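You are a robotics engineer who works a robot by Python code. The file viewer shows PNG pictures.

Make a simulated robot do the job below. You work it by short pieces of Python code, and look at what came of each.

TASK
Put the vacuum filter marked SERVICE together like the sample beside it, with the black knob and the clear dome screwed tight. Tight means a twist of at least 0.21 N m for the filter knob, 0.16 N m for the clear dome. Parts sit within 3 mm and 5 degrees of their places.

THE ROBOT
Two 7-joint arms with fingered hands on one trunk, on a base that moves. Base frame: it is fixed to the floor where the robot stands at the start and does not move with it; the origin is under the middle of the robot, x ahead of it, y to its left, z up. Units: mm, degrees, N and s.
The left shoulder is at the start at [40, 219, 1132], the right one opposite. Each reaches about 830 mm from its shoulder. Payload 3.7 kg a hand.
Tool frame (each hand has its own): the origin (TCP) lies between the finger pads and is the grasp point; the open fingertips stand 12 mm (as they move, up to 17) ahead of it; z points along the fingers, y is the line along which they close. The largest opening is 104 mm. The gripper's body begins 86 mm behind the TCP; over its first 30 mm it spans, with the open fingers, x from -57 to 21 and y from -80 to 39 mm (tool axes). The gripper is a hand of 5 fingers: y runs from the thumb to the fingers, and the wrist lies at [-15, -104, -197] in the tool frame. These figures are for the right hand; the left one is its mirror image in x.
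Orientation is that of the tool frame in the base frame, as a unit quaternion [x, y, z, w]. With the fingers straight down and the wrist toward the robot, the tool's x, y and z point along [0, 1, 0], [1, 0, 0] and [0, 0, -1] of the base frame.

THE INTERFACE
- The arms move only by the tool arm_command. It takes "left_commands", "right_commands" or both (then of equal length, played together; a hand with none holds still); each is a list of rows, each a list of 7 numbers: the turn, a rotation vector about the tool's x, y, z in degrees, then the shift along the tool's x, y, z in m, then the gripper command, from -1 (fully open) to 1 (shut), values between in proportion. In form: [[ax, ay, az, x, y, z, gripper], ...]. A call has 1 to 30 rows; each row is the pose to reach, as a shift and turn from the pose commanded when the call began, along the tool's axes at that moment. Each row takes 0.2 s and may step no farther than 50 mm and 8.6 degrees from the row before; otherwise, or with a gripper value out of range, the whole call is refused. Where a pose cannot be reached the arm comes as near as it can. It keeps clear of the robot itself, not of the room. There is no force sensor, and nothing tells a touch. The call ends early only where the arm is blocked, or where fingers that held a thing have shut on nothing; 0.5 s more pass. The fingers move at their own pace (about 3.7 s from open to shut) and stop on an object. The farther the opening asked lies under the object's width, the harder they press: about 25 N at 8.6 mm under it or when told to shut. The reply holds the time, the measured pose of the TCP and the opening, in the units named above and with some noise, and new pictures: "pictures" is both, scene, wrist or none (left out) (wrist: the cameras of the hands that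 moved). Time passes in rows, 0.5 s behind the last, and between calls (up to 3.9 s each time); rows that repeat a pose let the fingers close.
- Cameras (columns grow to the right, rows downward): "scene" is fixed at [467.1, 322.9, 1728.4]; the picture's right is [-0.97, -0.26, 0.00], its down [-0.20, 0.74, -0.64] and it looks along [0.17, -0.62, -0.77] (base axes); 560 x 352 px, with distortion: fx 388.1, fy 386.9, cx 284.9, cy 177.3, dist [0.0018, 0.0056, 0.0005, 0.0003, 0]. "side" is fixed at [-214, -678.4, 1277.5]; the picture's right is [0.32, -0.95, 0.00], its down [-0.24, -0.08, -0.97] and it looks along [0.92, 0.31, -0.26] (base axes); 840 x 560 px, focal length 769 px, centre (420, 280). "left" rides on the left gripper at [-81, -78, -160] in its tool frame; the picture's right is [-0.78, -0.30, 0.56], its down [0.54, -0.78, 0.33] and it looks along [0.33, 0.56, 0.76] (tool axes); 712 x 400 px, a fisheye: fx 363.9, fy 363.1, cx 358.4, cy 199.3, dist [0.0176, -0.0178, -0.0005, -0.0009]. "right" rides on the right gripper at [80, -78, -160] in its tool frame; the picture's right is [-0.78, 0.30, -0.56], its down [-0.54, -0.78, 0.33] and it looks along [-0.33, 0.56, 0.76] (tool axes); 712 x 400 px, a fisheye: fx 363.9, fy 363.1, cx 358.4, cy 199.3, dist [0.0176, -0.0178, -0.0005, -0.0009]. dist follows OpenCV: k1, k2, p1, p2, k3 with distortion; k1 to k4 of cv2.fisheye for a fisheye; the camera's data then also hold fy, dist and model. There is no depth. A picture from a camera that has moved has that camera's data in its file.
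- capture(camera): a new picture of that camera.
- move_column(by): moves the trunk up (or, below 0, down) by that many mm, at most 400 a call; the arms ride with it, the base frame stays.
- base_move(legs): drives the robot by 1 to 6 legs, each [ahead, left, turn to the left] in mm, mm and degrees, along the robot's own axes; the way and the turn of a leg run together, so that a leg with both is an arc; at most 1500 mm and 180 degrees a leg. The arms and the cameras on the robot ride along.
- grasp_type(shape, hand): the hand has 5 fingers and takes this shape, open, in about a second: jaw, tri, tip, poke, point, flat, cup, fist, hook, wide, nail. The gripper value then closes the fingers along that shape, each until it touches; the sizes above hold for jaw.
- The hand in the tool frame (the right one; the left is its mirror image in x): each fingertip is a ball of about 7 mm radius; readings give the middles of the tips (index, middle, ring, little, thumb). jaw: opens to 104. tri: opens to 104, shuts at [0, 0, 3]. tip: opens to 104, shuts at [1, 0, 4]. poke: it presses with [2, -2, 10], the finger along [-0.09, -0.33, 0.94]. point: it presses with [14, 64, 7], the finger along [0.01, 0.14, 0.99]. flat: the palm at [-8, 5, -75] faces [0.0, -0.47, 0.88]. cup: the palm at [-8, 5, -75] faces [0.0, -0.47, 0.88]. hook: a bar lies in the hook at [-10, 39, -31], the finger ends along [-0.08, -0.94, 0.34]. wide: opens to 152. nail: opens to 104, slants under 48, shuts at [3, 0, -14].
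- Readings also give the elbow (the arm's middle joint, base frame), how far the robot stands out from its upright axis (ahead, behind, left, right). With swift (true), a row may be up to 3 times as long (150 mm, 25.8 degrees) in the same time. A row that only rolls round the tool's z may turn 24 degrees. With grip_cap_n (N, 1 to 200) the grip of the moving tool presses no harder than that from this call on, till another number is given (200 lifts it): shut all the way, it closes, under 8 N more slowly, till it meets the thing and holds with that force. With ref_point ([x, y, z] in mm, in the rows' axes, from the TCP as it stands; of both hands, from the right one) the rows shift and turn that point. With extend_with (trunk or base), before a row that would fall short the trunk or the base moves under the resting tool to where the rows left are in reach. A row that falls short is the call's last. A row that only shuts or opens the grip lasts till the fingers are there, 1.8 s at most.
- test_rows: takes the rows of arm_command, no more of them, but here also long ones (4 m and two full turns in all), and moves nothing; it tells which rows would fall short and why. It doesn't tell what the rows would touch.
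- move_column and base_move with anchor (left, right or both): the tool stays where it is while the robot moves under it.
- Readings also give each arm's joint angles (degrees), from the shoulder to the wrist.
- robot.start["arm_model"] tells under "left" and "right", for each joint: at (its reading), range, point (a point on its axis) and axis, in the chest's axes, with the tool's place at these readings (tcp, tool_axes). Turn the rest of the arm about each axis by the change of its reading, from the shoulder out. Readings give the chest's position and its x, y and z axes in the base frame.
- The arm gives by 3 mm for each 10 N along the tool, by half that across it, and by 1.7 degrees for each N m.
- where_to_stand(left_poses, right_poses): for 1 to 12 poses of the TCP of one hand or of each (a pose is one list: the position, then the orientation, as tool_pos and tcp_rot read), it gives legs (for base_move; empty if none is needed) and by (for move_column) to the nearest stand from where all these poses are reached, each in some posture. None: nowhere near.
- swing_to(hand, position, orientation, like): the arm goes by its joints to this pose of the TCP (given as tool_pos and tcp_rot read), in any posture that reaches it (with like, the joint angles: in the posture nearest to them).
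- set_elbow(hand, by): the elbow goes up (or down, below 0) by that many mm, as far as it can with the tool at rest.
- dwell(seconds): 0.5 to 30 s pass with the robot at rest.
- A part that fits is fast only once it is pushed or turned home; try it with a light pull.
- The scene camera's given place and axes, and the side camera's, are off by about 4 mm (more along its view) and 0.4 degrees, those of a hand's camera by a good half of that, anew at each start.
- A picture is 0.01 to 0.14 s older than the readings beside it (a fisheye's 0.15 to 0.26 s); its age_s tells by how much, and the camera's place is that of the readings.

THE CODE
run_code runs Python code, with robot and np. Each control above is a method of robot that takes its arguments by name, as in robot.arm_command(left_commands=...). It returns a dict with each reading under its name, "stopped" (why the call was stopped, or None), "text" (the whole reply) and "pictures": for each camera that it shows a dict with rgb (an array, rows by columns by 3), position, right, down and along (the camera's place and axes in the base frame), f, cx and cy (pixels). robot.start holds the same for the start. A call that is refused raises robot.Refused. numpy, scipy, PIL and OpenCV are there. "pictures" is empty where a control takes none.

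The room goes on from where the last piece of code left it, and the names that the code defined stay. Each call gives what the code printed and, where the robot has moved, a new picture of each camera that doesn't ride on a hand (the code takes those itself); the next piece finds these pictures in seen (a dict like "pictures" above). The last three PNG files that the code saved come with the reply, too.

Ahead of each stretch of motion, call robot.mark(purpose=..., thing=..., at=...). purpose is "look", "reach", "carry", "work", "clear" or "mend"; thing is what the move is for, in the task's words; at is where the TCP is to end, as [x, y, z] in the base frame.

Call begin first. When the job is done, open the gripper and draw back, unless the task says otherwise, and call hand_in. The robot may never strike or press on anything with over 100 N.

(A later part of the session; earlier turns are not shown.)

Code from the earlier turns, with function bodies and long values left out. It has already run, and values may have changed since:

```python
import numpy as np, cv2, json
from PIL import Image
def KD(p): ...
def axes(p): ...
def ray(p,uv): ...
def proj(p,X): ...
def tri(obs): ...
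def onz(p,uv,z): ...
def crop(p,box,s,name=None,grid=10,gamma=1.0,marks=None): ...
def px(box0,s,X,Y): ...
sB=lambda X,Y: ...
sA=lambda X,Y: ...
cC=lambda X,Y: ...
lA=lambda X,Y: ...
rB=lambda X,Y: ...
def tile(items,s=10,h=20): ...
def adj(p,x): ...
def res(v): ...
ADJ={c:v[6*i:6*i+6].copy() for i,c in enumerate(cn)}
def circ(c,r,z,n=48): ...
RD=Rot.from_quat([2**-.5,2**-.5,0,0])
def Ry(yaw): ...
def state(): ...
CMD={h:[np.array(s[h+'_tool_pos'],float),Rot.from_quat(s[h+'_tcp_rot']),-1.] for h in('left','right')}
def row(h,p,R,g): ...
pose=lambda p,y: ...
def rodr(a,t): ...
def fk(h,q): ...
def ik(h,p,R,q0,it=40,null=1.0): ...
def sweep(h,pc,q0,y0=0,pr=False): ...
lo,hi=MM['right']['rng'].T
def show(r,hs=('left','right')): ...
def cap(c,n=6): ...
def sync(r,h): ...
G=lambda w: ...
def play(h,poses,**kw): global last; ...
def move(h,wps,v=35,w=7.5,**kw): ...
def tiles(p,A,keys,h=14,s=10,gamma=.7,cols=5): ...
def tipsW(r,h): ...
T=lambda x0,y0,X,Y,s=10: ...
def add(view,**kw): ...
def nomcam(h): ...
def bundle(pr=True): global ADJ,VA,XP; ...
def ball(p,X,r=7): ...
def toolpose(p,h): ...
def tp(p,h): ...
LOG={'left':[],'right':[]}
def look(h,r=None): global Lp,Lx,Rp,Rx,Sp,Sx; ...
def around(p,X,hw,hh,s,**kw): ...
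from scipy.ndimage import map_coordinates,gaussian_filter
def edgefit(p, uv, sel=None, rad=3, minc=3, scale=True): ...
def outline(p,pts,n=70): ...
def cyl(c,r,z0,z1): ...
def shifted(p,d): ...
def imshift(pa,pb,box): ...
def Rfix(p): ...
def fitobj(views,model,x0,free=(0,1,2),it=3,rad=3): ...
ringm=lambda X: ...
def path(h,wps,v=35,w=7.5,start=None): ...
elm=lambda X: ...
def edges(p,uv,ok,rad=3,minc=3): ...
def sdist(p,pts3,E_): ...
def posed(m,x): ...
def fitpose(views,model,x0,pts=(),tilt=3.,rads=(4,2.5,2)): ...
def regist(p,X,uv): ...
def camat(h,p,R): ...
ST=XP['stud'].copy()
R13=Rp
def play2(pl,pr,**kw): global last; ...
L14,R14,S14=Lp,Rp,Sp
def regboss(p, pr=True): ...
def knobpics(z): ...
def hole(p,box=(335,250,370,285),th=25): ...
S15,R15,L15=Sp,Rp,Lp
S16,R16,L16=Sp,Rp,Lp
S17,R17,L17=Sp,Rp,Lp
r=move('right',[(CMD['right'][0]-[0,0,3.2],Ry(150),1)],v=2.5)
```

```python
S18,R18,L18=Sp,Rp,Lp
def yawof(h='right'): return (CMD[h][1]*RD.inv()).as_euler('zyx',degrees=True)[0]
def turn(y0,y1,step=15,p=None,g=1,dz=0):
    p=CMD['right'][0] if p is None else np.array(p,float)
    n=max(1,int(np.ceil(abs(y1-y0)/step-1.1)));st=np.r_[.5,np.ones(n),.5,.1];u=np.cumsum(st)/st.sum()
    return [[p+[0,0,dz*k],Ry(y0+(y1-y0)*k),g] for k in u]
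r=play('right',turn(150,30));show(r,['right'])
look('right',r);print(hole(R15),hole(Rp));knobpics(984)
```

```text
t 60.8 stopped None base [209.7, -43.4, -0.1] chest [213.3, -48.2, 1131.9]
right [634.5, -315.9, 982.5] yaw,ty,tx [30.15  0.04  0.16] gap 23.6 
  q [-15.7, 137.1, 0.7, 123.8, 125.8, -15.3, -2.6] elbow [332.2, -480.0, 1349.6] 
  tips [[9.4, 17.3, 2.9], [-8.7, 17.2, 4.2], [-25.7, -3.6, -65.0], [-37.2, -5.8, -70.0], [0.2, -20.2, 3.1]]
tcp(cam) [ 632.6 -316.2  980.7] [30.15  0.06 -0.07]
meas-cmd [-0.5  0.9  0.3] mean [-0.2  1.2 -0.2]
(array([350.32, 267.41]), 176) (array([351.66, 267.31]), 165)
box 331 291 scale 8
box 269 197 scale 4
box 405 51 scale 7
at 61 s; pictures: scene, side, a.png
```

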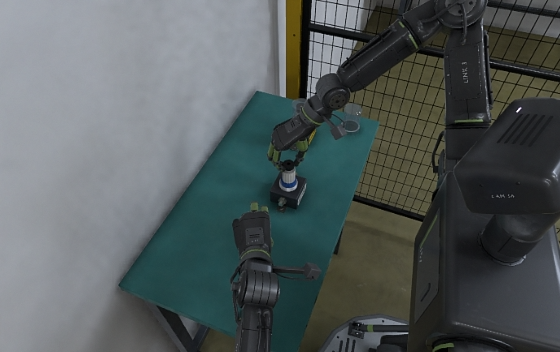

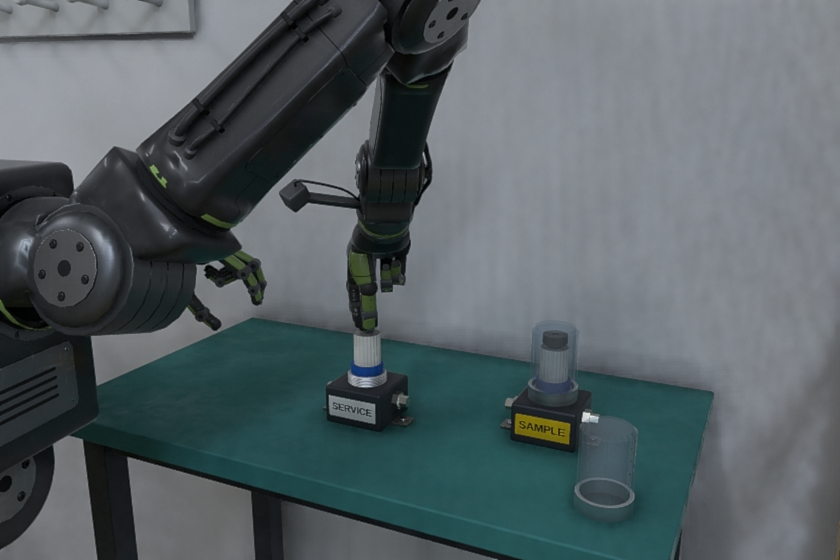

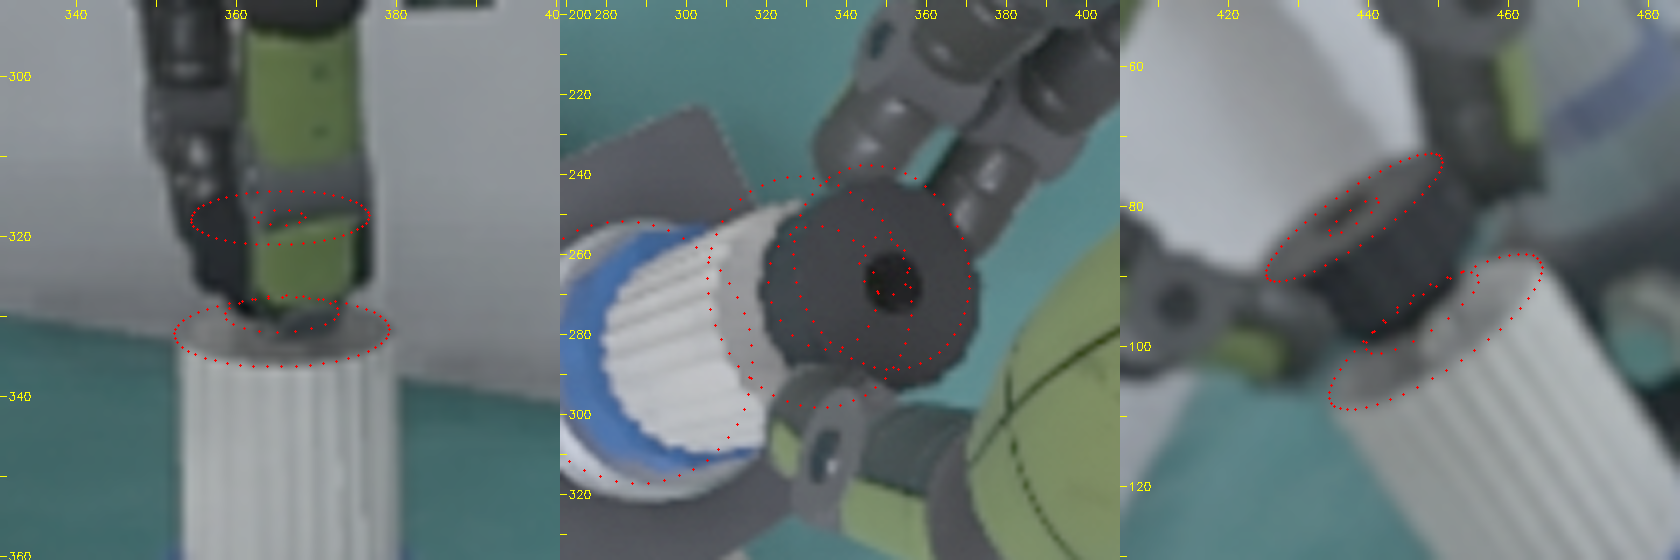

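```python
S19,R19,L19=Sp,Rp,Lp
print([l for l in r['text'].split('\n') if 'allow' in l])
print(robot.test_rows(right_commands=[row('right',*x) for x in turn(30,-90)])['text'])
print(robot.test_rows(right_commands=[row('right',*x) for x in turn(30,-90,20)+turn(-90,150,20)])['text'])
def knurl(p,a0=130,a1=250):
    n=adj(nomcam('R'),ADJ['R']);c=onz(n,hole(p)[0],-3)
    an=np.radians(np.arange(a0,a1,1.5));rs=np.arange(11.5,16.5,.05);out=[]
    g=p['rgb'].astype(float)[...,1]
    for a in an:
        uv=proj(n,c+np.c_[rs*np.cos(a),rs*np.sin(a),0*rs]);pr=map_coordinates(g,[uv[:,1],uv[:,0]],order=3)
        d=gaussian_filter(pr,4,order=1,mode='nearest');out.append(rs[np.argmax(d)])
    return np.degrees(an),np.array(out)
def unwrap(p,z=-3,r0=9,r1=18):
    n=adj(nomcam('R'),ADJ['R']);c=onz(n,hole(p)[0],z)
    A,Rr=np.meshgrid(np.radians(np.arange(-90,270,.25)),np.arange(r1,r0,-.075))
    uv=proj(n,c+np.c_[(Rr*np.cos(A)).ravel(),(Rr*np.sin(A)).ravel(),0*A.ravel()]).reshape(A.shape+(2,)).astype(np.float32)
    return (255*(cv2.remap(p['rgb'],uv[...,0],uv[...,1],cv2.INTER_CUBIC)/255.)**.5).astype(np.uint8)
Image.fromarray(np.vstack([unwrap(p) for p in(R13,R14,R18,R19)])).save('a.png')
```

```text
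["right joints allow a turn about the tool's z of: [0.0, -190.0]"]
every row is in reach
right fingertips at the last pose, as now bent (base frame): [[643.0, -334.0, 978.0], [625.0, -333.0, 977.0], [609.0, -312.0, 1046.0], [597.0, -310.0, 1051.0], [634.0, -296.0, 978.0]]
every row is in reach
right fingertips at the last pose, as now bent (base frame): [[614.0, -315.0, 978.0], [624.0, -300.0, 977.0], [650.0, -297.0, 1046.0], [658.0, -287.0, 1051.0], [652.0, -326.0, 978.0]]
at 61 s; pictures: scene, side, a.png
```

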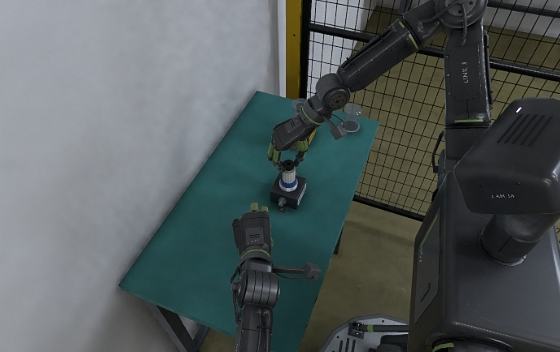

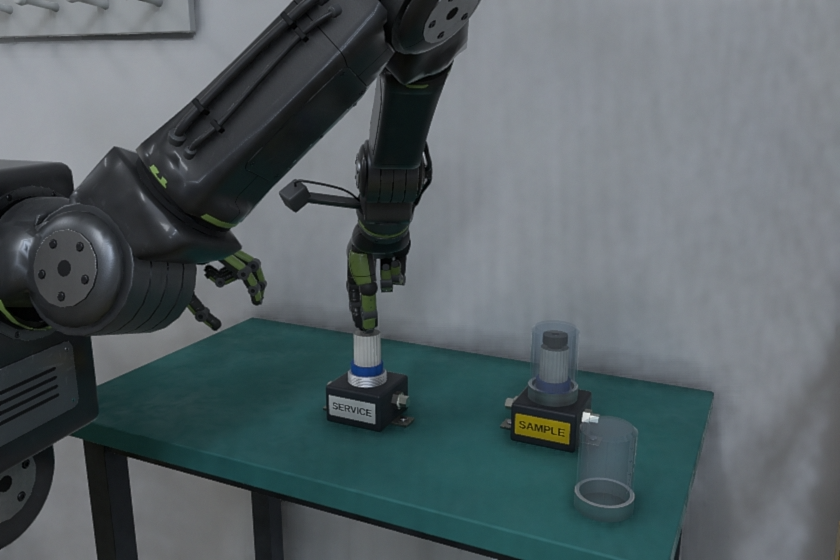

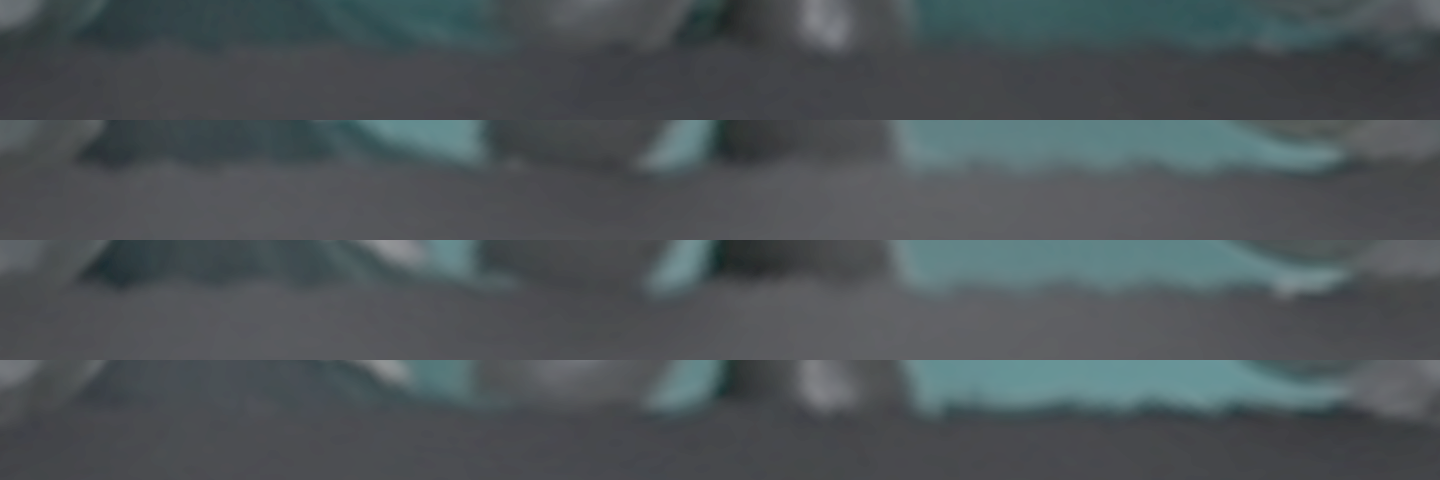

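```python
def simul(q,pc,ys,null=0):
    q=np.array(q,float)
    for y in ys:
        q,e,P=ik('right',pc,Ry(y).as_matrix(),q,25,null)
        if y%10==0: print(y,q.round(),round(e,1),(P[3]+ch).round())
    return q
ch=np.array([213.4,-48.4,1131.5]);qn=np.array(r['right_joint angles']);pc=fk('right',qn)[0];print(pc+ch)
q=simul(qn,pc,range(30,-95,-5))
```

```text
[ 634.3869982  -314.18590416  984.47091931]
30 [-16. 137.   1. 124. 126. -15.  -3.] 0.0 [ 334. -481. 1351.]
20 [-16. 145.  -4. 127. 121.  -6.  16.] 18.3 [ 341. -448. 1377.]
10 [-17. 145.  -8. 129. 138.   3.  15.] 78.0 [ 344. -450. 1375.]
0 [-17. 145.  -9. 131. 162.   7.   2.] 106.0 [ 347. -450. 1374.]
-10 [-18. 145.  -9. 133. 162.   8.  16.] 140.6 [ 349. -450. 1373.]
-20 [-18. 145.  -9. 133. 162.   7.  30.] 175.4 [ 351. -450. 1372.]
-30 [-19. 145.  -9. 131. 162.   1.  48.] 210.0 [ 353. -450. 1371.]
-40 [-19. 145.  -8. 128. 150.  -7.  74.] 226.7 [ 356. -449. 1370.]
-50 [-33. 145.  31. 127.  84. -71. 126.] 0.9 [ 410. -439. 1347.]
-60 [-37. 145.  36. 124.  87. -79. 132.] 0.1 [ 427. -438. 1335.]
-70 [-42. 145.  41. 120.  91. -86. 139.] 0.2 [ 442. -437. 1322.]
-80 [-46. 145.  45. 116.  95. -93. 146.] 0.4 [ 456. -436. 1308.]
-90 [-50. 145.  49. 112.  98. -98. 152.] 0.6 [ 467. -435. 1294.]
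at 61 s; pictures: none, as the robot has not moved
```

```python
def cyc(q,ys,pc):
    q=np.array(q,float);Q=[q];E=[0]
    for y in ys:
        q,e,P=ik('right',pc,Ry(y).as_matrix(),q,8,0);Q.append(q);E.append(e)
    Q=np.array(Q);print(' ->',ys[-1],q.round(),'elbow',(P[3]+ch).round(),'err',round(max(E),1),'rate',(np.abs(np.diff(Q,axis=0)).max()/5).round(1),'min|j6|',np.abs(Q[:,5]).min().round(),'margin',min((Q-lo).min(),(hi-Q).min()).round());return q
cyc([-59.2,137.8,48.5,80.8,146.7,-97,-125],list(range(145,25,-5)),pc)
def elbow_to(q,z,y):
    q=np.array(q,float)
    for i in range(600):
        x,T_,P,A=fk('right',q);J=np.vstack([np.cross(A,x-P).T/200,A.T]);nv=np.linalg.svd(J)[2][-1]
        dz=fk('right',q+nv)[2][3][2]-P[3][2];e=z-(P[3][2]+ch[2])
        if abs(e)<2: break
        q=ik('right',pc,Ry(y).as_matrix(),q+nv*np.sign(dz*e),3,0)[0]
    return q
for z in(1270,1220,1170,1120,1060):
    q=elbow_to(qn,z,30);print(z,q.round())
    q=cyc(q,list(range(25,-95,-5)),pc);q=cyc(q,list(range(-85,125,5)),pc);q=cyc(q,list(range(115,25,-5)),pc);q=cyc(q,list(range(25,-95,-5)),pc)
```

```text
-> 30 [-16. 137.   1. 124. 125. -16.  -2.] elbow [ 334. -482. 1350.] err 0.0 rate 1.4 min|j6| 16.0 margin 7.0
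1270 [-21. 118.  17. 124.  99. -35.  16.]
 -> -90 [-50. 145.  48. 112.  99. -97. 152.] elbow [ 465. -435. 1297.] err 5.1 rate 2.2 min|j6| 33.0 margin 2.0
 -> 120 [-63. 125.  59.  87. 143. -86. -97.] elbow [ 432. -514. 1214.] err 0.0 rate 1.8 min|j6| 48.0 margin 2.0
 -> 30 [-36. 107.  39. 124.  92. -48.  18.] elbow [ 326. -565. 1208.] err 0.0 rate 1.8 min|j6| 48.0 margin 3.0
 -> -90 [-50. 145.  48. 112.  99. -97. 152.] elbow [ 465. -435. 1296.] err 4.4 rate 1.8 min|j6| 48.0 margin 2.0
1220 [-31. 109.  33. 124.  93. -46.  18.]
 -> -90 [-50. 145.  48. 112.  99. -97. 152.] elbow [ 465. -435. 1297.] err 5.1 rate 1.8 min|j6| 46.0 margin 2.0
 -> 120 [-63. 125.  59.  87. 143. -86. -97.] elbow [ 432. -514. 1214.] err 0.0 rate 1.8 min|j6| 48.0 margin 2.0
 -> 30 [-36. 107.  39. 124.  92. -48.  18.] elbow [ 326. -565. 1208.] err 0.0 rate 1.8 min|j6| 48.0 margin 3.0
 -> -90 [-50. 145.  48. 112.  99. -97. 152.] elbow [ 465. -435. 1296.] err 4.4 rate 1.8 min|j6| 48.0 margin 2.0
1170 [-57. 102.  64. 124.  88. -56.  18.]
 -> -90 [ -63.  139.   65.  112.   91. -111.  153.] elbow [ 479. -461. 1240.] err 0.0 rate 1.6 min|j6| 56.0 margin 3.0
 -> 120 [-64. 125.  61.  87. 142. -86. -96.] elbow [ 432. -516. 1210.] err 1.7 rate 1.6 min|j6| 54.0 margin 2.0
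 -> 30 [-40. 106.  43. 124.  91. -50.  18.] elbow [ 326. -567. 1200.] err 0.0 rate 1.8 min|j6| 49.0 margin 2.0
 -> -90 [-50. 145.  49. 112.  98. -98. 152.] elbow [ 467. -435. 1294.] err 0.8 rate 1.7 min|j6| 50.0 margin 2.0
1120 [-64. 102.  72. 124.  88. -57.  18.]
 -> -90 [ -64.  138.   67.  112.   90. -112.  153.] elbow [ 480. -462. 1235.] err 0.7 rate 1.6 min|j6| 57.0 margin 2.0
 -> 120 [-64. 125.  61.  87. 142. -86. -96.] elbow [ 432. -516. 1210.] err 1.7 rate 1.6 min|j6| 55.0 margin 2.0
 -> 30 [-40. 106.  43. 124.  91. -50.  18.] elbow [ 326. -567. 1200.] err 0.0 rate 1.8 min|j6| 49.0 margin 2.0
 -> -90 [-50. 145.  49. 112.  98. -98. 152.] elbow [ 467. -435. 1294.] err 0.8 rate 1.7 min|j6| 50.0 margin 2.0
1060 [-64. 102.  72. 124.  88. -57.  18.]
 -> -90 [ -64.  138.   67.  112.   90. -112.  153.] elbow [ 480. -462. 1235.] err 0.7 rate 1.6 min|j6| 57.0 margin 2.0
 -> 120 [-64. 125.  61.  87. 142. -86. -96.] elbow [ 432. -516. 1210.] err 1.7 rate 1.6 min|j6| 55.0 margin 2.0
 -> 30 [-40. 106.  43. 124.  91. -50.  18.] elbow [ 326. -567. 1200.] err 0.0 rate 1.8 min|j6| 49.0 margin 2.0
 -> -90 [-50. 145.  49. 112.  98. -98. 152.] elbow [ 467. -435. 1294.] err 0.8 rate 1.7 min|j6| 50.0 margin 2.0
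at 61 s; pictures: none, as the robot has not moved
```

```python
r=robot.set_elbow(hand='right',by=-130);show(r,['right'])
look('right',r);print(hole(Rp))
ps=turn(30,-80);t=robot.test_rows(right_commands=[row('right',*x) for x in ps])['text'];print(t)
if r['stopped'] is None and r['right_elbow'][2]<1260 and 'every row' in t and np.abs(LOG['right'][-1]).max()<3:
    r=play('right',ps);show(r,['right'])
    look('right',r);print(hole(Rp))
knobpics(983);Image.fromarray(np.vstack([unwrap(p) for p in(R18,R19,Rp)])).save('b.png')
```

```text
t 62.3 stopped None base [209.7, -43.4, -0.1] chest [213.3, -48.5, 1131.7]
right [634.5, -315.8, 982.4] yaw,ty,tx [30.15  0.04  0.16] gap 23.6 
  q [-30.2, 109.2, 31.6, 123.8, 93.1, -44.9, 17.9] elbow [324.5, -561.7, 1222.8] 
  tips [[9.4, 17.3, 2.9], [-8.7, 17.2, 4.2], [-25.7, -3.6, -65.0], [-37.2, -5.8, -70.0], [0.2, -20.2, 3.1]]
tcp(cam) [ 632.6 -316.1  980.7] [30.09  0.    0.06]
meas-cmd [-0.5  1.   0.2] mean [-0.3  1.1  0.1]
(array([351.77, 267.37]), 167)
every row is in reach
right fingertips at the last pose, as now bent (base frame): [[646.0, -333.0, 978.0], [629.0, -335.0, 977.0], [609.0, -317.0, 1046.0], [597.0, -317.0, 1051.0], [631.0, -297.0, 978.0]]
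t 64.4 stopped None base [209.7, -43.4, -0.1] chest [213.3, -47.7, 1131.3]
right [634.1, -315.2, 981.9] yaw,ty,tx [-79.79  -0.35  -0.08] gap 23.4 
  q [-47.7, 144.0, 47.0, 116.8, 93.2, -94.4, 146.2] elbow [457.7, -442.7, 1300.4] 
  tips [[9.4, 17.3, 2.9], [-8.7, 17.2, 4.2], [-25.7, -3.6, -65.0], [-37.2, -5.8, -70.0], [0.2, -20.2, 3.1]]
tcp(cam) [ 632.8 -315.3  981.2] [-79.79  -0.22  -0.15]
meas-cmd [-0.6  1.7  0.2] mean [-0.3  1.2  0.3]
(array([351.79, 267.61]), 174)
box 331 291 scale 8
box 270 202 scale 4
box 404 51 scale 7
at 64 s; pictures: scene, side, a.png, b.png
```

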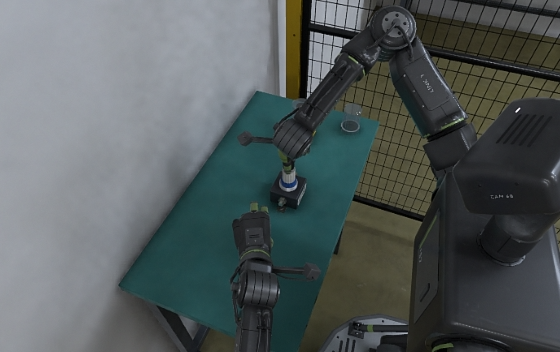

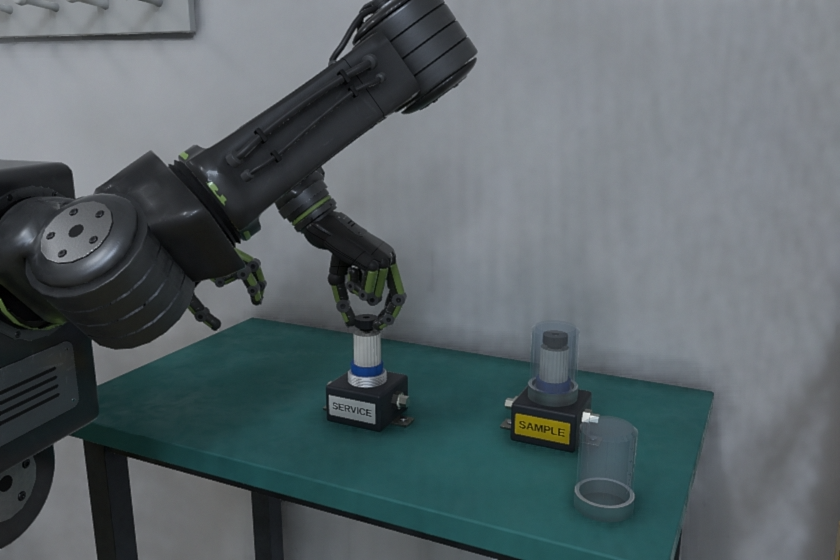

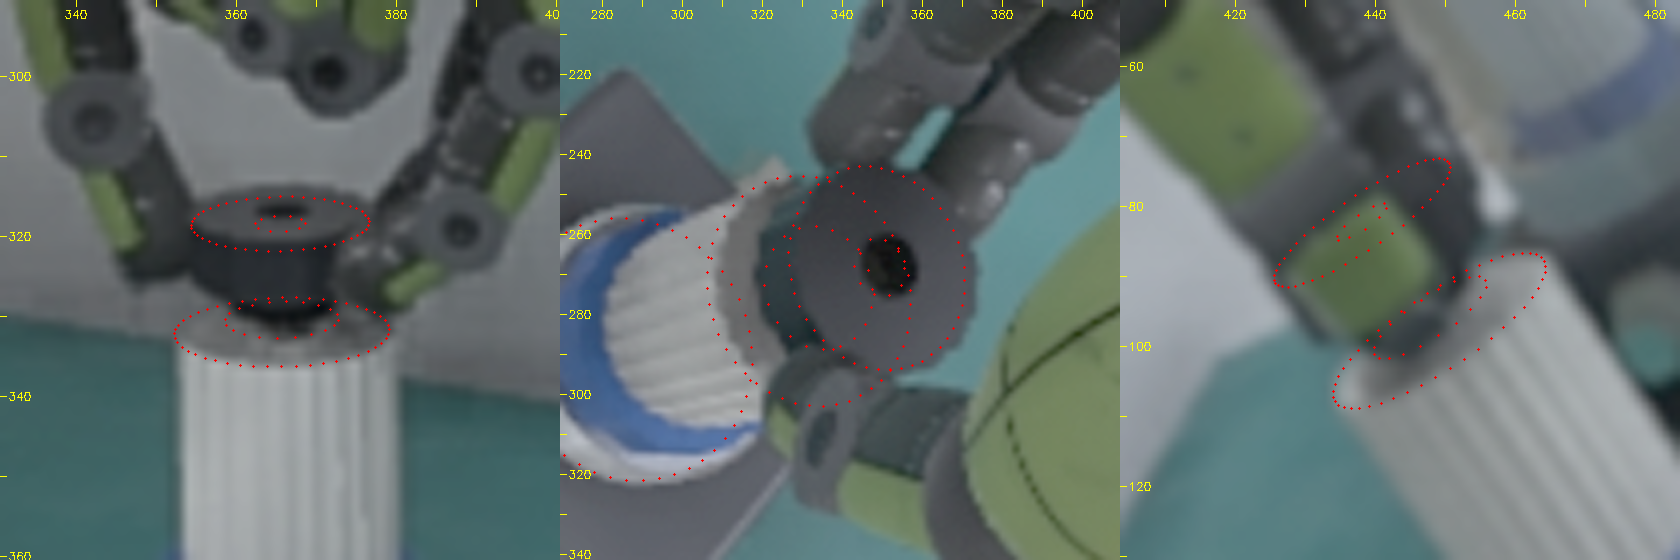

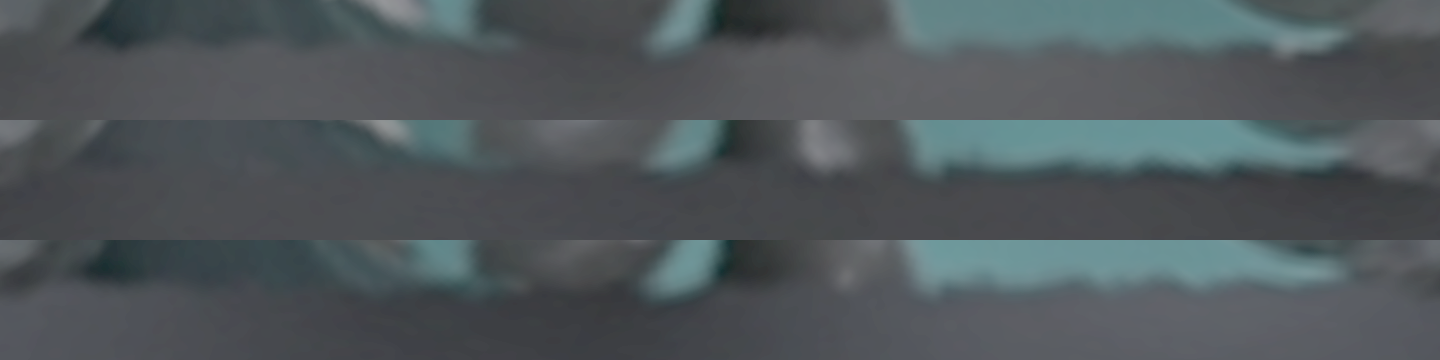

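```python
def knobz(p):
    g=p['rgb'].astype(float).mean(2);pr=g[310:324,364:368].mean(1);ys=np.arange(310,323,.05);f=map_coordinates(pr,[ys-310],order=3,mode='nearest')
    from scipy.signal import argrelmin
    i=[k for k in argrelmin(f)[0] if f[k]<45][0];y=ys[i];d=np.gradient(f);e=ys[np.argmin(d[:i])]
    return round(y,2),round(e,2),round(985.4-(y-316.25)/.775,2)
print(knobz(S17),knobz(S18),knobz(Sp));KS=[(230,Sp,Rp)]
def stroke(y0,y1,step,p0,p1,g):
    sg=np.sign(y1-y0);n=max(1,int(np.ceil((abs(y1-y0)-17.5)/step)));a=(abs(y1-y0)-17.5)/n
    ys=y0+sg*np.cumsum(np.r_[8,np.full(n,a),8,1.5])
    return [[np.array(p1,float),Ry(y),g] for y in ys]
def regrip(y0,y1,p1,w,cap_n,close=True):
    p0=CMD['right'][0];a=[[p0,Ry(y0),G(w)]]+stroke(y0,y1,21,p0,p1,G(w))
    if close: a+=[[np.array(p1,float),Ry(y1),1]]
    t=robot.test_rows(right_commands=[row('right',*x) for x in a])['text'];assert 'fall short' not in t,t
    return play('right',a,grip_cap_n=cap_n)
def screw(y0,y1,dz,step=16):
    p0=CMD['right'][0];a=stroke(y0,y1,step,p0,p0+[0,0,dz],1)
    t=robot.test_rows(right_commands=[row('right',*x) for x in a])['text'];assert 'fall short' not in t,t
    return play('right',a)
PC=CMD['right'][0][:2]+[-.2,.3];print(PC)
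r=regrip(-80,120,[*PC,983.3],42,10);show(r,['right']);look('right',r);Ra_=Rp;print(hole(Rp),knobz(Sp))
if r['stopped'] is None and np.abs(hole(Rp)[0]-[351,267.5]).max()<3:
    r=screw(120,-80,-1.0);show(r,['right']);look('right',r);print(hole(Rp),knobz(Sp));KS.append((430,Sp,Rp))
knobpics(983);Image.fromarray(np.vstack([unwrap(p) for p in(Ra_,Rp)])).save('b.png')
```

```text
(np.float64(314.3), np.float64(312.8), np.float64(987.92)) (np.float64(314.3), np.float64(312.8), np.float64(987.92)) (np.float64(316.9), np.float64(313.55), np.float64(984.56))
[ 633.85979322 -316.62032501]
Traceback (most recent call last):
  File "code46", line 22, in <module>
    r=regrip(-80,120,[*PC,983.3],42,10);show(r,['right']);look('right',r);Ra_=Rp;print(hole(Rp),knobz(Sp))
  File "code46", line 15, in regrip
    t=robot.test_rows(right_commands=[row('right',*x) for x in a])['text'];assert 'fall short' not in t,t
                                                                                  ^^^^^^^^^^^^^^^^^^^^^
AssertionError: right hand would fall short: row 11, 12, 13, 14 (row 11: joint 2, 7 at its end (1 is at the shoulder); short by 2.0 mm and 128.0 degrees; another posture of the arm reaches the last pose; with extend_with the robot looks for a place from which the rows are in reach)
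right fingertips at the last pose, as now bent (base frame): [[618.0, -305.0, 980.0], [634.0, -297.0, 979.0], [658.0, -307.0, 1048.0], [669.0, -303.0, 1053.0], [644.0, -333.0, 980.0]]
at 64 s; pictures: scene, side
```

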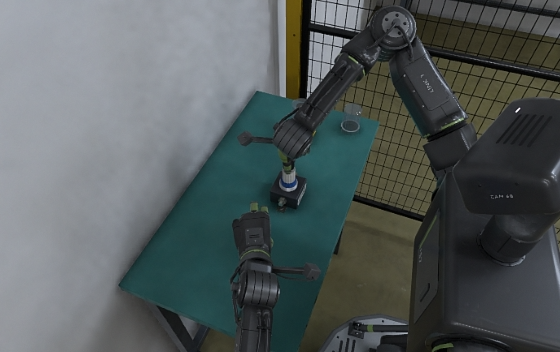

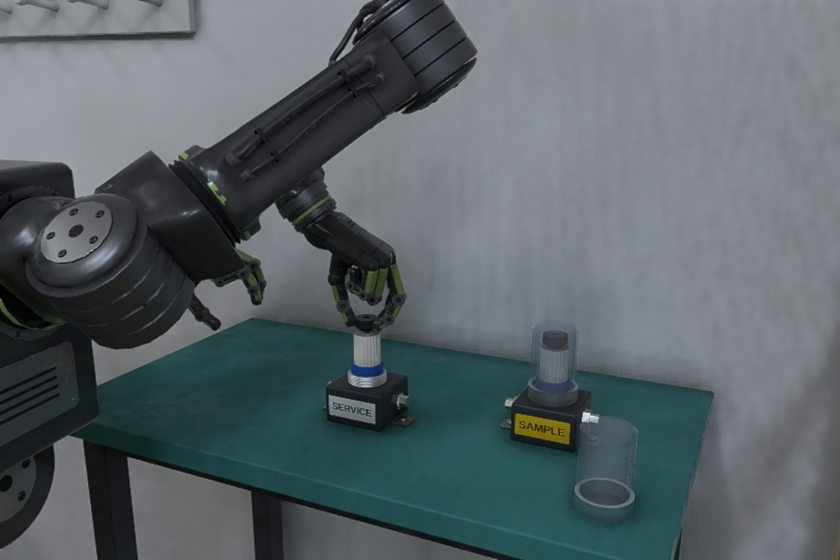

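```python
def rows(h,poses):
    out=[];prev=np.zeros(3)
    for x in poses:
        rw=row(h,*x);v=np.array(rw[:3]);n=np.linalg.norm(v)
        if n>1e-6:
            alt=v*(n-360)/n
            if np.linalg.norm(alt-prev)<np.linalg.norm(v-prev): v=alt
        prev=v;out.append([round(float(a),6) for a in list(v)+rw[3:]])
    return out
def play(h,poses,**kw):
    global last
    assert len(poses)<=30,len(poses)
    rw={h+'_commands':rows(h,poses)}
    t=robot.test_rows(**rw)['text'];assert 'fall short' not in t,t
    last=robot.arm_command(**rw,**kw)
    if last['stopped'] is not None:
        print('STOPPED',last['text']);sync(last,h);CMD[h][2]=poses[-1][2];return last
    CMD[h]=[np.array(poses[-1][0],float),poses[-1][1],poses[-1][2]];return last
def regrip(y0,y1,p1,w,cap_n,close=True):
    p0=CMD['right'][0];a=[[p0,Ry(y0),G(w)]]+stroke(y0,y1,21,p0,p1,G(w))
    if close: a+=[[np.array(p1,float),Ry(y1),1]]
    return play('right',a,grip_cap_n=cap_n)
def screw(y0,y1,dz,step=16):
    p0=CMD['right'][0];return play('right',stroke(y0,y1,step,p0,p0+[0,0,dz],1))
r=regrip(-80,120,[*PC,983.3],42,10);show(r,['right']);look('right',r);Ra_=Rp;print(hole(Rp))
if r['stopped'] is None and np.abs(hole(Rp)[0]-[351,267.5]).max()<3:
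    r=screw(120,-80,-1.0);show(r,['right']);look('right',r);print(hole(Rp),knobz(Sp));KS.append((430,Sp,Rp))
knobpics(983);Image.fromarray(np.vstack([unwrap(p) for p in(Ra_,Rp)])).save('b.png')
```

```text
t 70.0 stopped None base [209.7, -43.4, -0.1] chest [212.5, -47.9, 1131.3]
right [634.1, -315.2, 982.7] yaw,ty,tx [119.8    0.39   0.13] gap 23.0 
  q [-59.2, 126.5, 53.3, 87.6, 145.8, -84.1, -98.3] elbow [430.5, -513.0, 1224.2] 
  tips [[8.8, 18.0, 4.5], [-9.7, 18.2, 4.1], [-24.8, -6.7, -60.4], [-34.8, -7.9, -67.3], [1.3, -20.4, 2.9]]
tcp(cam) [ 632.2 -315.7  980.6] [119.8    0.28   0.18]
meas-cmd [-0.7  1.2 -1.7] mean [-0.4  1.3  0.1]
(array([351.8 , 267.91]), 157)
t 73.3 stopped None base [209.7, -43.5, -0.1] chest [214.4, -49.3, 1131.9]
right [634.5, -315.5, 982.1] yaw,ty,tx [-79.9   -0.23   0.02] gap 22.9 
  q [-48.2, 143.4, 47.8, 116.8, 93.2, -95.0, 146.3] elbow [454.9, -444.2, 1300.5] 
  tips [[9.4, 17.8, 4.1], [-8.2, 17.4, 3.1], [-25.2, -3.9, -66.2], [-37.5, -6.0, -72.0], [-0.1, -19.7, 2.7]]
tcp(cam) [ 633.5 -314.9  981.9] [-79.99  -0.09   0.08]
meas-cmd [ 0.2  1.4 -0.3] mean [-0.4  1.3  0. ]
(array([351.28, 268.27]), 165) (np.float64(317.4), np.float64(316.55), np.float64(983.92))
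box 331 291 scale 8
box 271 202 scale 4
box 405 50 scale 7
at 73 s; pictures: scene, side, a.png, b.png
```

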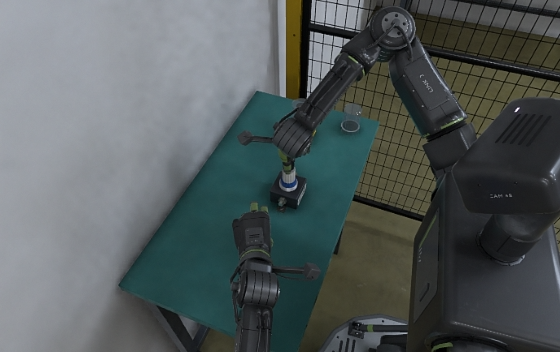

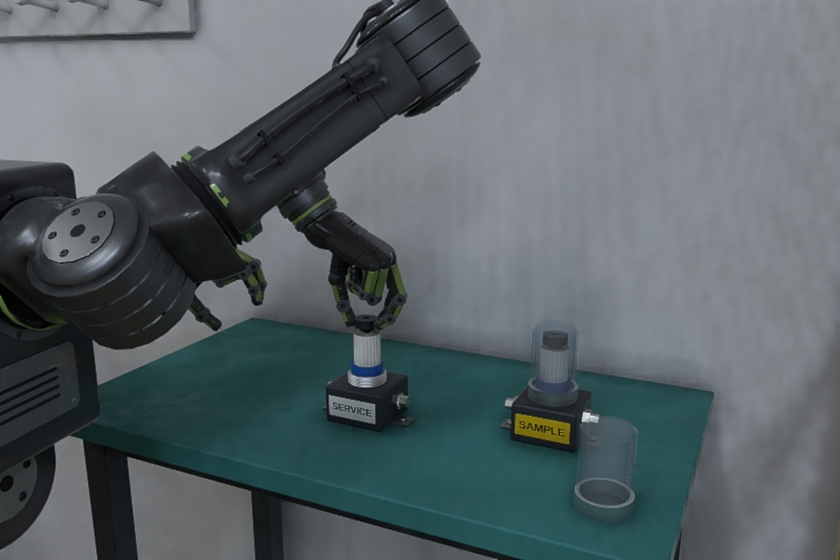

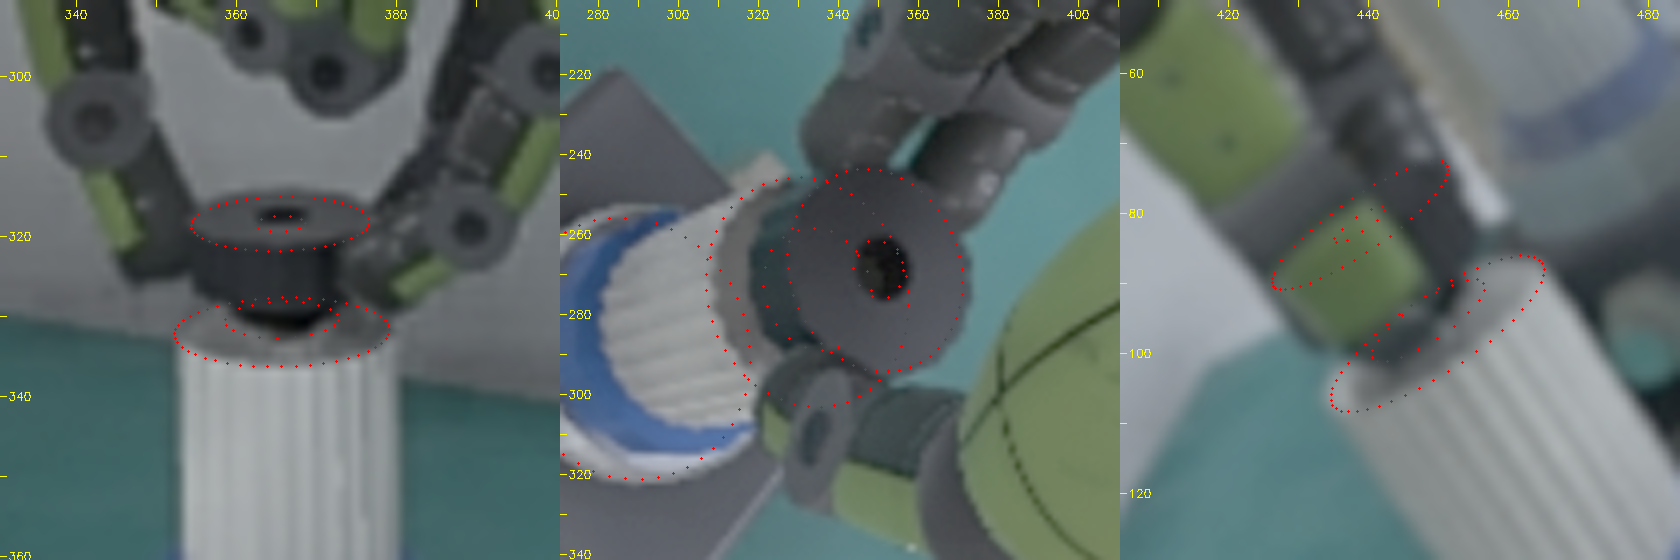

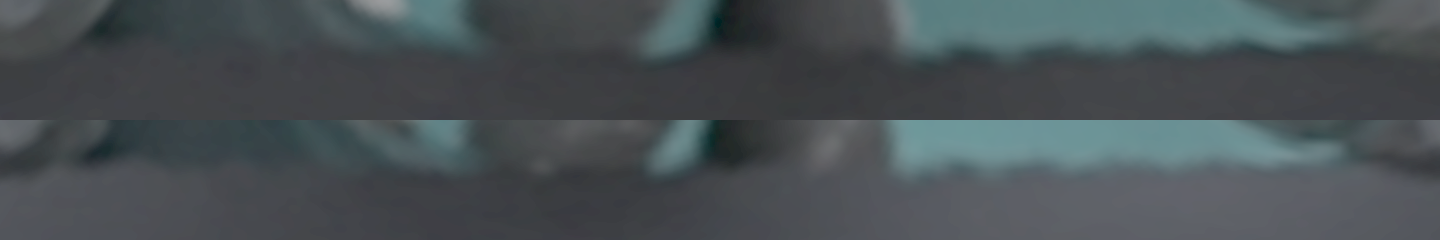

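```python
def phase(p):
    a,rr=knurl(p,142,232);t=np.radians(a);A=np.c_[np.cos(16*t),np.sin(16*t),np.ones_like(t),t,t*t];c=np.linalg.lstsq(A,rr,rcond=None)[0]
    return round(float(np.degrees(np.arctan2(c[1],c[0]))/16%22.5),1),round(float(np.hypot(c[0],c[1])),2)
print([phase(p) for p in (R14,R18,R19,KS[0][2],Ra_,KS[1][2])])
wrap=lambda d:(d+11.25)%22.5-11.25
tot=430;ims=[]
for k in range(2):
    z0=knobz(Sp)[2]
    r=regrip(-80,120,[*PC,z0-1.3],42,10);look('right',r);Ra_=Rp;print(r['right_joint angles'],hole(Rp),phase(Rp))
    if r['stopped'] is not None or np.abs(hole(Rp)[0]-[351,267.5]).max()>4: break
    r=screw(120,-80,-1.0);show(r,['right']);look('right',r);tot+=200;KS.append((tot,Sp,Rp))
    sl=wrap(phase(Rp)[0]-phase(Ra_)[0]);print(tot,hole(Rp),knobz(Sp),phase(Rp),'slip',sl);ims+=[unwrap(Ra_),unwrap(Rp)]
    if r['stopped'] is not None or abs(sl)>4 or z0-knobz(Sp)[2]<.35: break
knobpics(982);Image.fromarray(np.vstack(ims)).save('b.png')
```

```text
[(18.0, 0.3), (17.9, 0.26), (18.1, 0.19), (18.5, 0.18), (16.8, 0.26), (12.2, 0.19)]
tcp(cam) [ 632.5 -315.3  980.7] [119.98   0.12   0.17]
meas-cmd [-0.5  1.  -1.3] mean [-0.4  1.2 -0.4]
[-58.5, 126.8, 52.3, 87.9, 146.1, -83.6, -98.7] (array([353.54, 266.82]), 132) (11.4, 0.24)
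t 82.7 stopped None base [209.7, -43.4, -0.1] chest [213.2, -47.3, 1130.8]
right [635.3, -316.3, 980.8] yaw,ty,tx [-79.79  -0.11   0.01] gap 24.6 
  q [-46.5, 144.9, 45.0, 116.6, 94.1, -92.5, 145.8] elbow [455.4, -438.3, 1305.1] 
  tips [[9.2, 17.7, 3.1], [-9.3, 16.5, 2.8], [-24.3, -3.8, -66.3], [-37.0, -5.2, -70.4], [-0.6, -21.5, 2.8]]
tcp(cam) [ 633.3 -316.5  979.7] [-79.81   0.06  -0.09]
meas-cmd [ 0.4  0.2 -1.4] mean [-0.3  1.1 -0.7]
630 (array([353.86, 267.59]), 106) (np.float64(317.9), np.float64(314.55), np.float64(983.27)) (10.2, 0.35) slip -1.200000000000001
tcp(cam) [ 634.4 -316.1  980.6] [119.84  -0.08   0.09]
meas-cmd [ 0.5  0.2 -1. ] mean [-0.1  0.9 -0.9]
[-58.5, 126.7, 52.2, 87.6, 146.2, -83.7, -98.9] (array([354.21, 265.27]), 115) (8.8, 0.34)
t 92.6 stopped None base [209.7, -43.4, -0.1] chest [213.2, -48.4, 1129.9]
right [635.9, -315.3, 980.3] yaw,ty,tx [-79.9   -0.22   0.13] gap 22.4 
  q [-48.0, 143.7, 47.3, 116.7, 93.3, -94.4, 146.1] elbow [456.0, -442.8, 1298.3] 
  tips [[6.9, 18.2, 4.4], [-9.3, 18.2, 3.9], [-25.0, -5.3, -65.0], [-37.2, -4.8, -70.7], [1.2, -17.6, 2.3]]
tcp(cam) [ 633.2 -314.8  978.9] [-79.89  -0.06   0.12]
meas-cmd [ 0.7  1.6 -1.3] mean [ 0.1  0.9 -1.2]
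830 (array([353.86, 266.57]), 92) (np.float64(318.45), np.float64(317.55), np.float64(982.56)) (7.6, 0.18) slip -1.200000000000001
box 331 291 scale 8
box 273 201 scale 4
box 404 49 scale 7
at 93 s; pictures: scene, side, a.png, b.png
```

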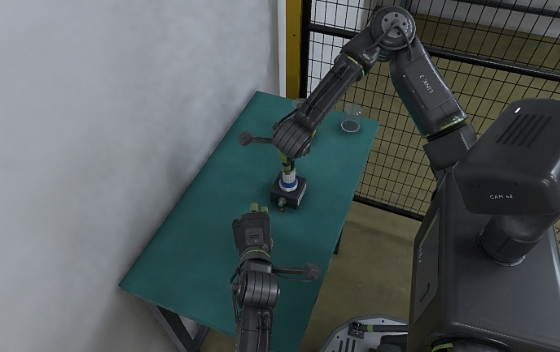

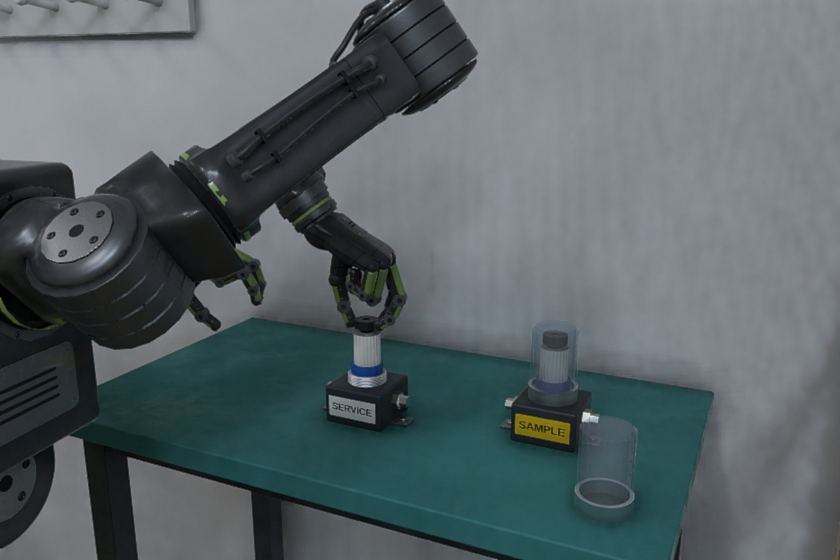

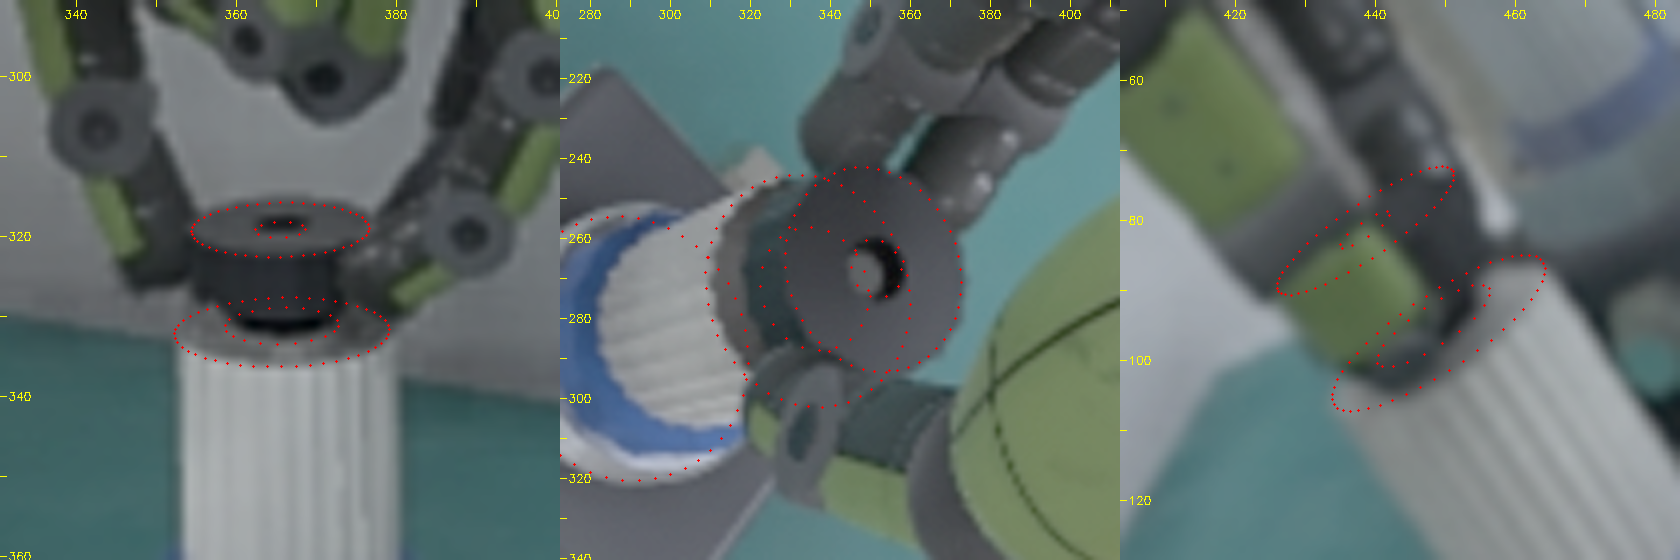

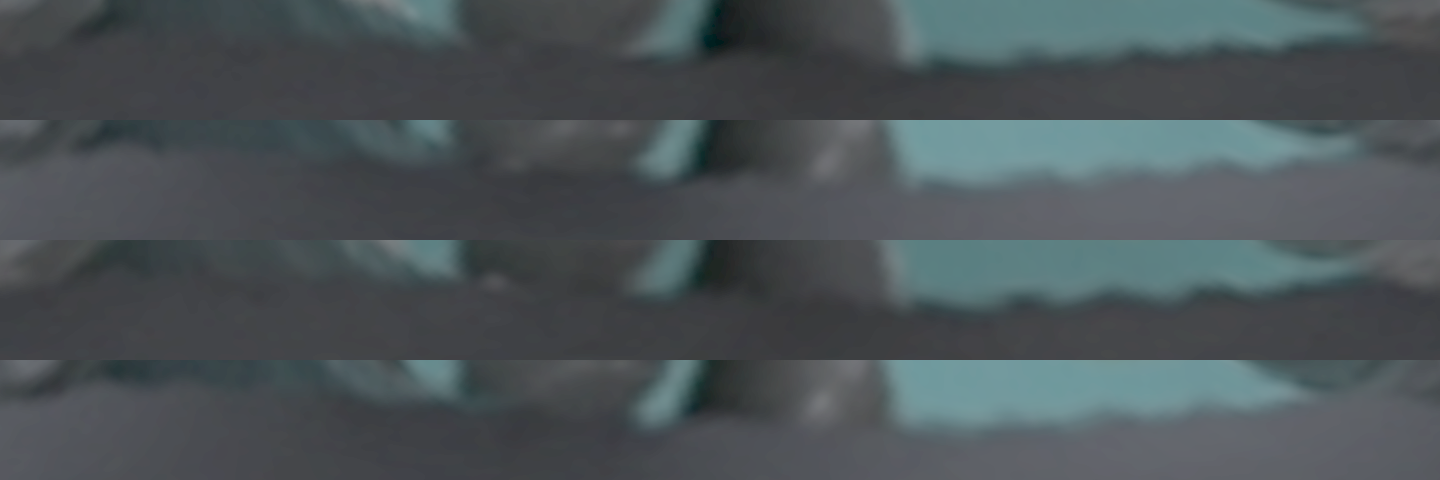

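```python
def hole(p):
    n=adj(nomcam('R'),ADJ['R']);n['rgb']=p['rgb'];c=onz(n,(351.5,267.7),-3)
    uv=outline(n,np.vstack([circ(c,14.3,-3,90),circ(c,14.3,9,90)]),90)
    f=edgefit(n,uv,lambda q:((q[:,0]>355)&(q[:,1]>262))|((q[:,0]<338)&(q[:,1]<283)),rad=4,scale=False)
    return (np.array([351.5,267.7])+f[0]).round(2),f[1]
print([(hole(p)[0],phase(p)) for p in (R14,R18,KS[0][2],KS[1][2],Ra_,Rp)])
ims=[]
for k in range(2):
    z0=knobz(Sp)[2]
    r=regrip(-80,120,[*PC,z0-1.3],42,10);look('right',r);Ra_=Rp;print(r['right_joint angles'],hole(Rp),phase(Rp))
    if r['stopped'] is not None or np.abs(hole(Rp)[0]-[351,267.5]).max()>4: break
    r=screw(120,-80,-.8);show(r,['right']);look('right',r);tot+=200;KS.append((tot,Sp,Rp))
    sl=wrap(phase(Rp)[0]-phase(Ra_)[0]);print(tot,hole(Rp),knobz(Sp),phase(Rp),'slip',sl);ims+=[unwrap(Ra_),unwrap(Rp)]
    if r['stopped'] is not None or abs(sl)>5 or z0-knobz(Sp)[2]<.45: break
knobpics(981);Image.fromarray(np.vstack(ims)).save('b.png')
```

```text
[(array([351.43, 267.46]), (19.0, 0.33)), (array([351.99, 267.49]), (18.9, 0.25)), (array([352.36, 268.08]), (18.6, 0.17)), (array([351.82, 268.84]), (12.0, 0.2)), (array([353.2 , 265.72]), (6.7, 0.36)), (array([352.42, 267.67]), (3.3, 0.13))]
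tcp(cam) [ 633.5 -316.7  981.2] [120.09   0.15  -0.16]
meas-cmd [-0.3  0.4 -0.7] mean [ 0.1  0.8 -1. ]
[-59.6, 126.5, 53.7, 87.7, 145.2, -84.1, -98.2] (array([351.9 , 267.13]), 48) (1.1, 0.25)
t 101.3 stopped None base [209.7, -43.4, -0.1] chest [212.3, -47.6, 1130.4]
right [634.6, -315.1, 979.2] yaw,ty,tx [-79.79   0.1   -0.12] gap 22.9 
  q [-48.1, 144.0, 47.1, 116.6, 93.2, -94.4, 146.1] elbow [458.1, -439.4, 1298.3] 
  tips [[8.9, 17.1, 3.2], [-9.3, 18.2, 3.3], [-25.4, -4.5, -65.3], [-36.9, -6.2, -69.4], [0.2, -20.2, 3.1]]
tcp(cam) [ 633.9 -315.3  978.5] [-79.86   0.12  -0.2 ]
meas-cmd [ 0.4  1.4 -1.6] mean [ 0.2  0.8 -1.2]
1030 (array([351.99, 268.77]), 44) (np.float64(319.0), np.float64(315.55), np.float64(981.85)) (19.7, 0.23) slip -3.900000000000002
tcp(cam) [ 633.7 -316.6  980.1] [120.31  -0.08  -0.04]
meas-cmd [ 0.2  0.1 -0.5] mean [ 0.3  0.7 -1.1]
[-59.3, 126.6, 53.1, 87.8, 145.4, -83.8, -98.7] (array([352.53, 266.53]), 48) (17.5, 0.21)
t 110.5 stopped None base [209.7, -43.4, -0.1] chest [213.2, -47.2, 1132.6]
right [634.0, -314.0, 980.2] yaw,ty,tx [-79.9   -0.11   0.01] gap 23.5 
  q [-46.7, 145.1, 45.0, 116.8, 94.1, -92.4, 146.3] elbow [454.8, -438.8, 1306.1] 
  tips [[8.8, 18.1, 3.1], [-9.6, 18.2, 2.3], [-24.9, -4.4, -65.2], [-37.0, -6.4, -70.1], [-0.6, -18.6, 2.3]]
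tcp(cam) [ 633.1 -315.7  977.3] [-79.79  -0.2   -0.03]
meas-cmd [-0.3  1.8 -1. ] mean [ 0.2  0.9 -1. ]
1230 (array([351.68, 268.11]), 39) (np.float64(319.5), np.float64(318.6), np.float64(981.21)) (17.0, 0.28) slip -0.5
box 331 291 scale 8
box 274 201 scale 4
box 403 50 scale 7
at 110 s; pictures: scene, side, a.png, b.png
```

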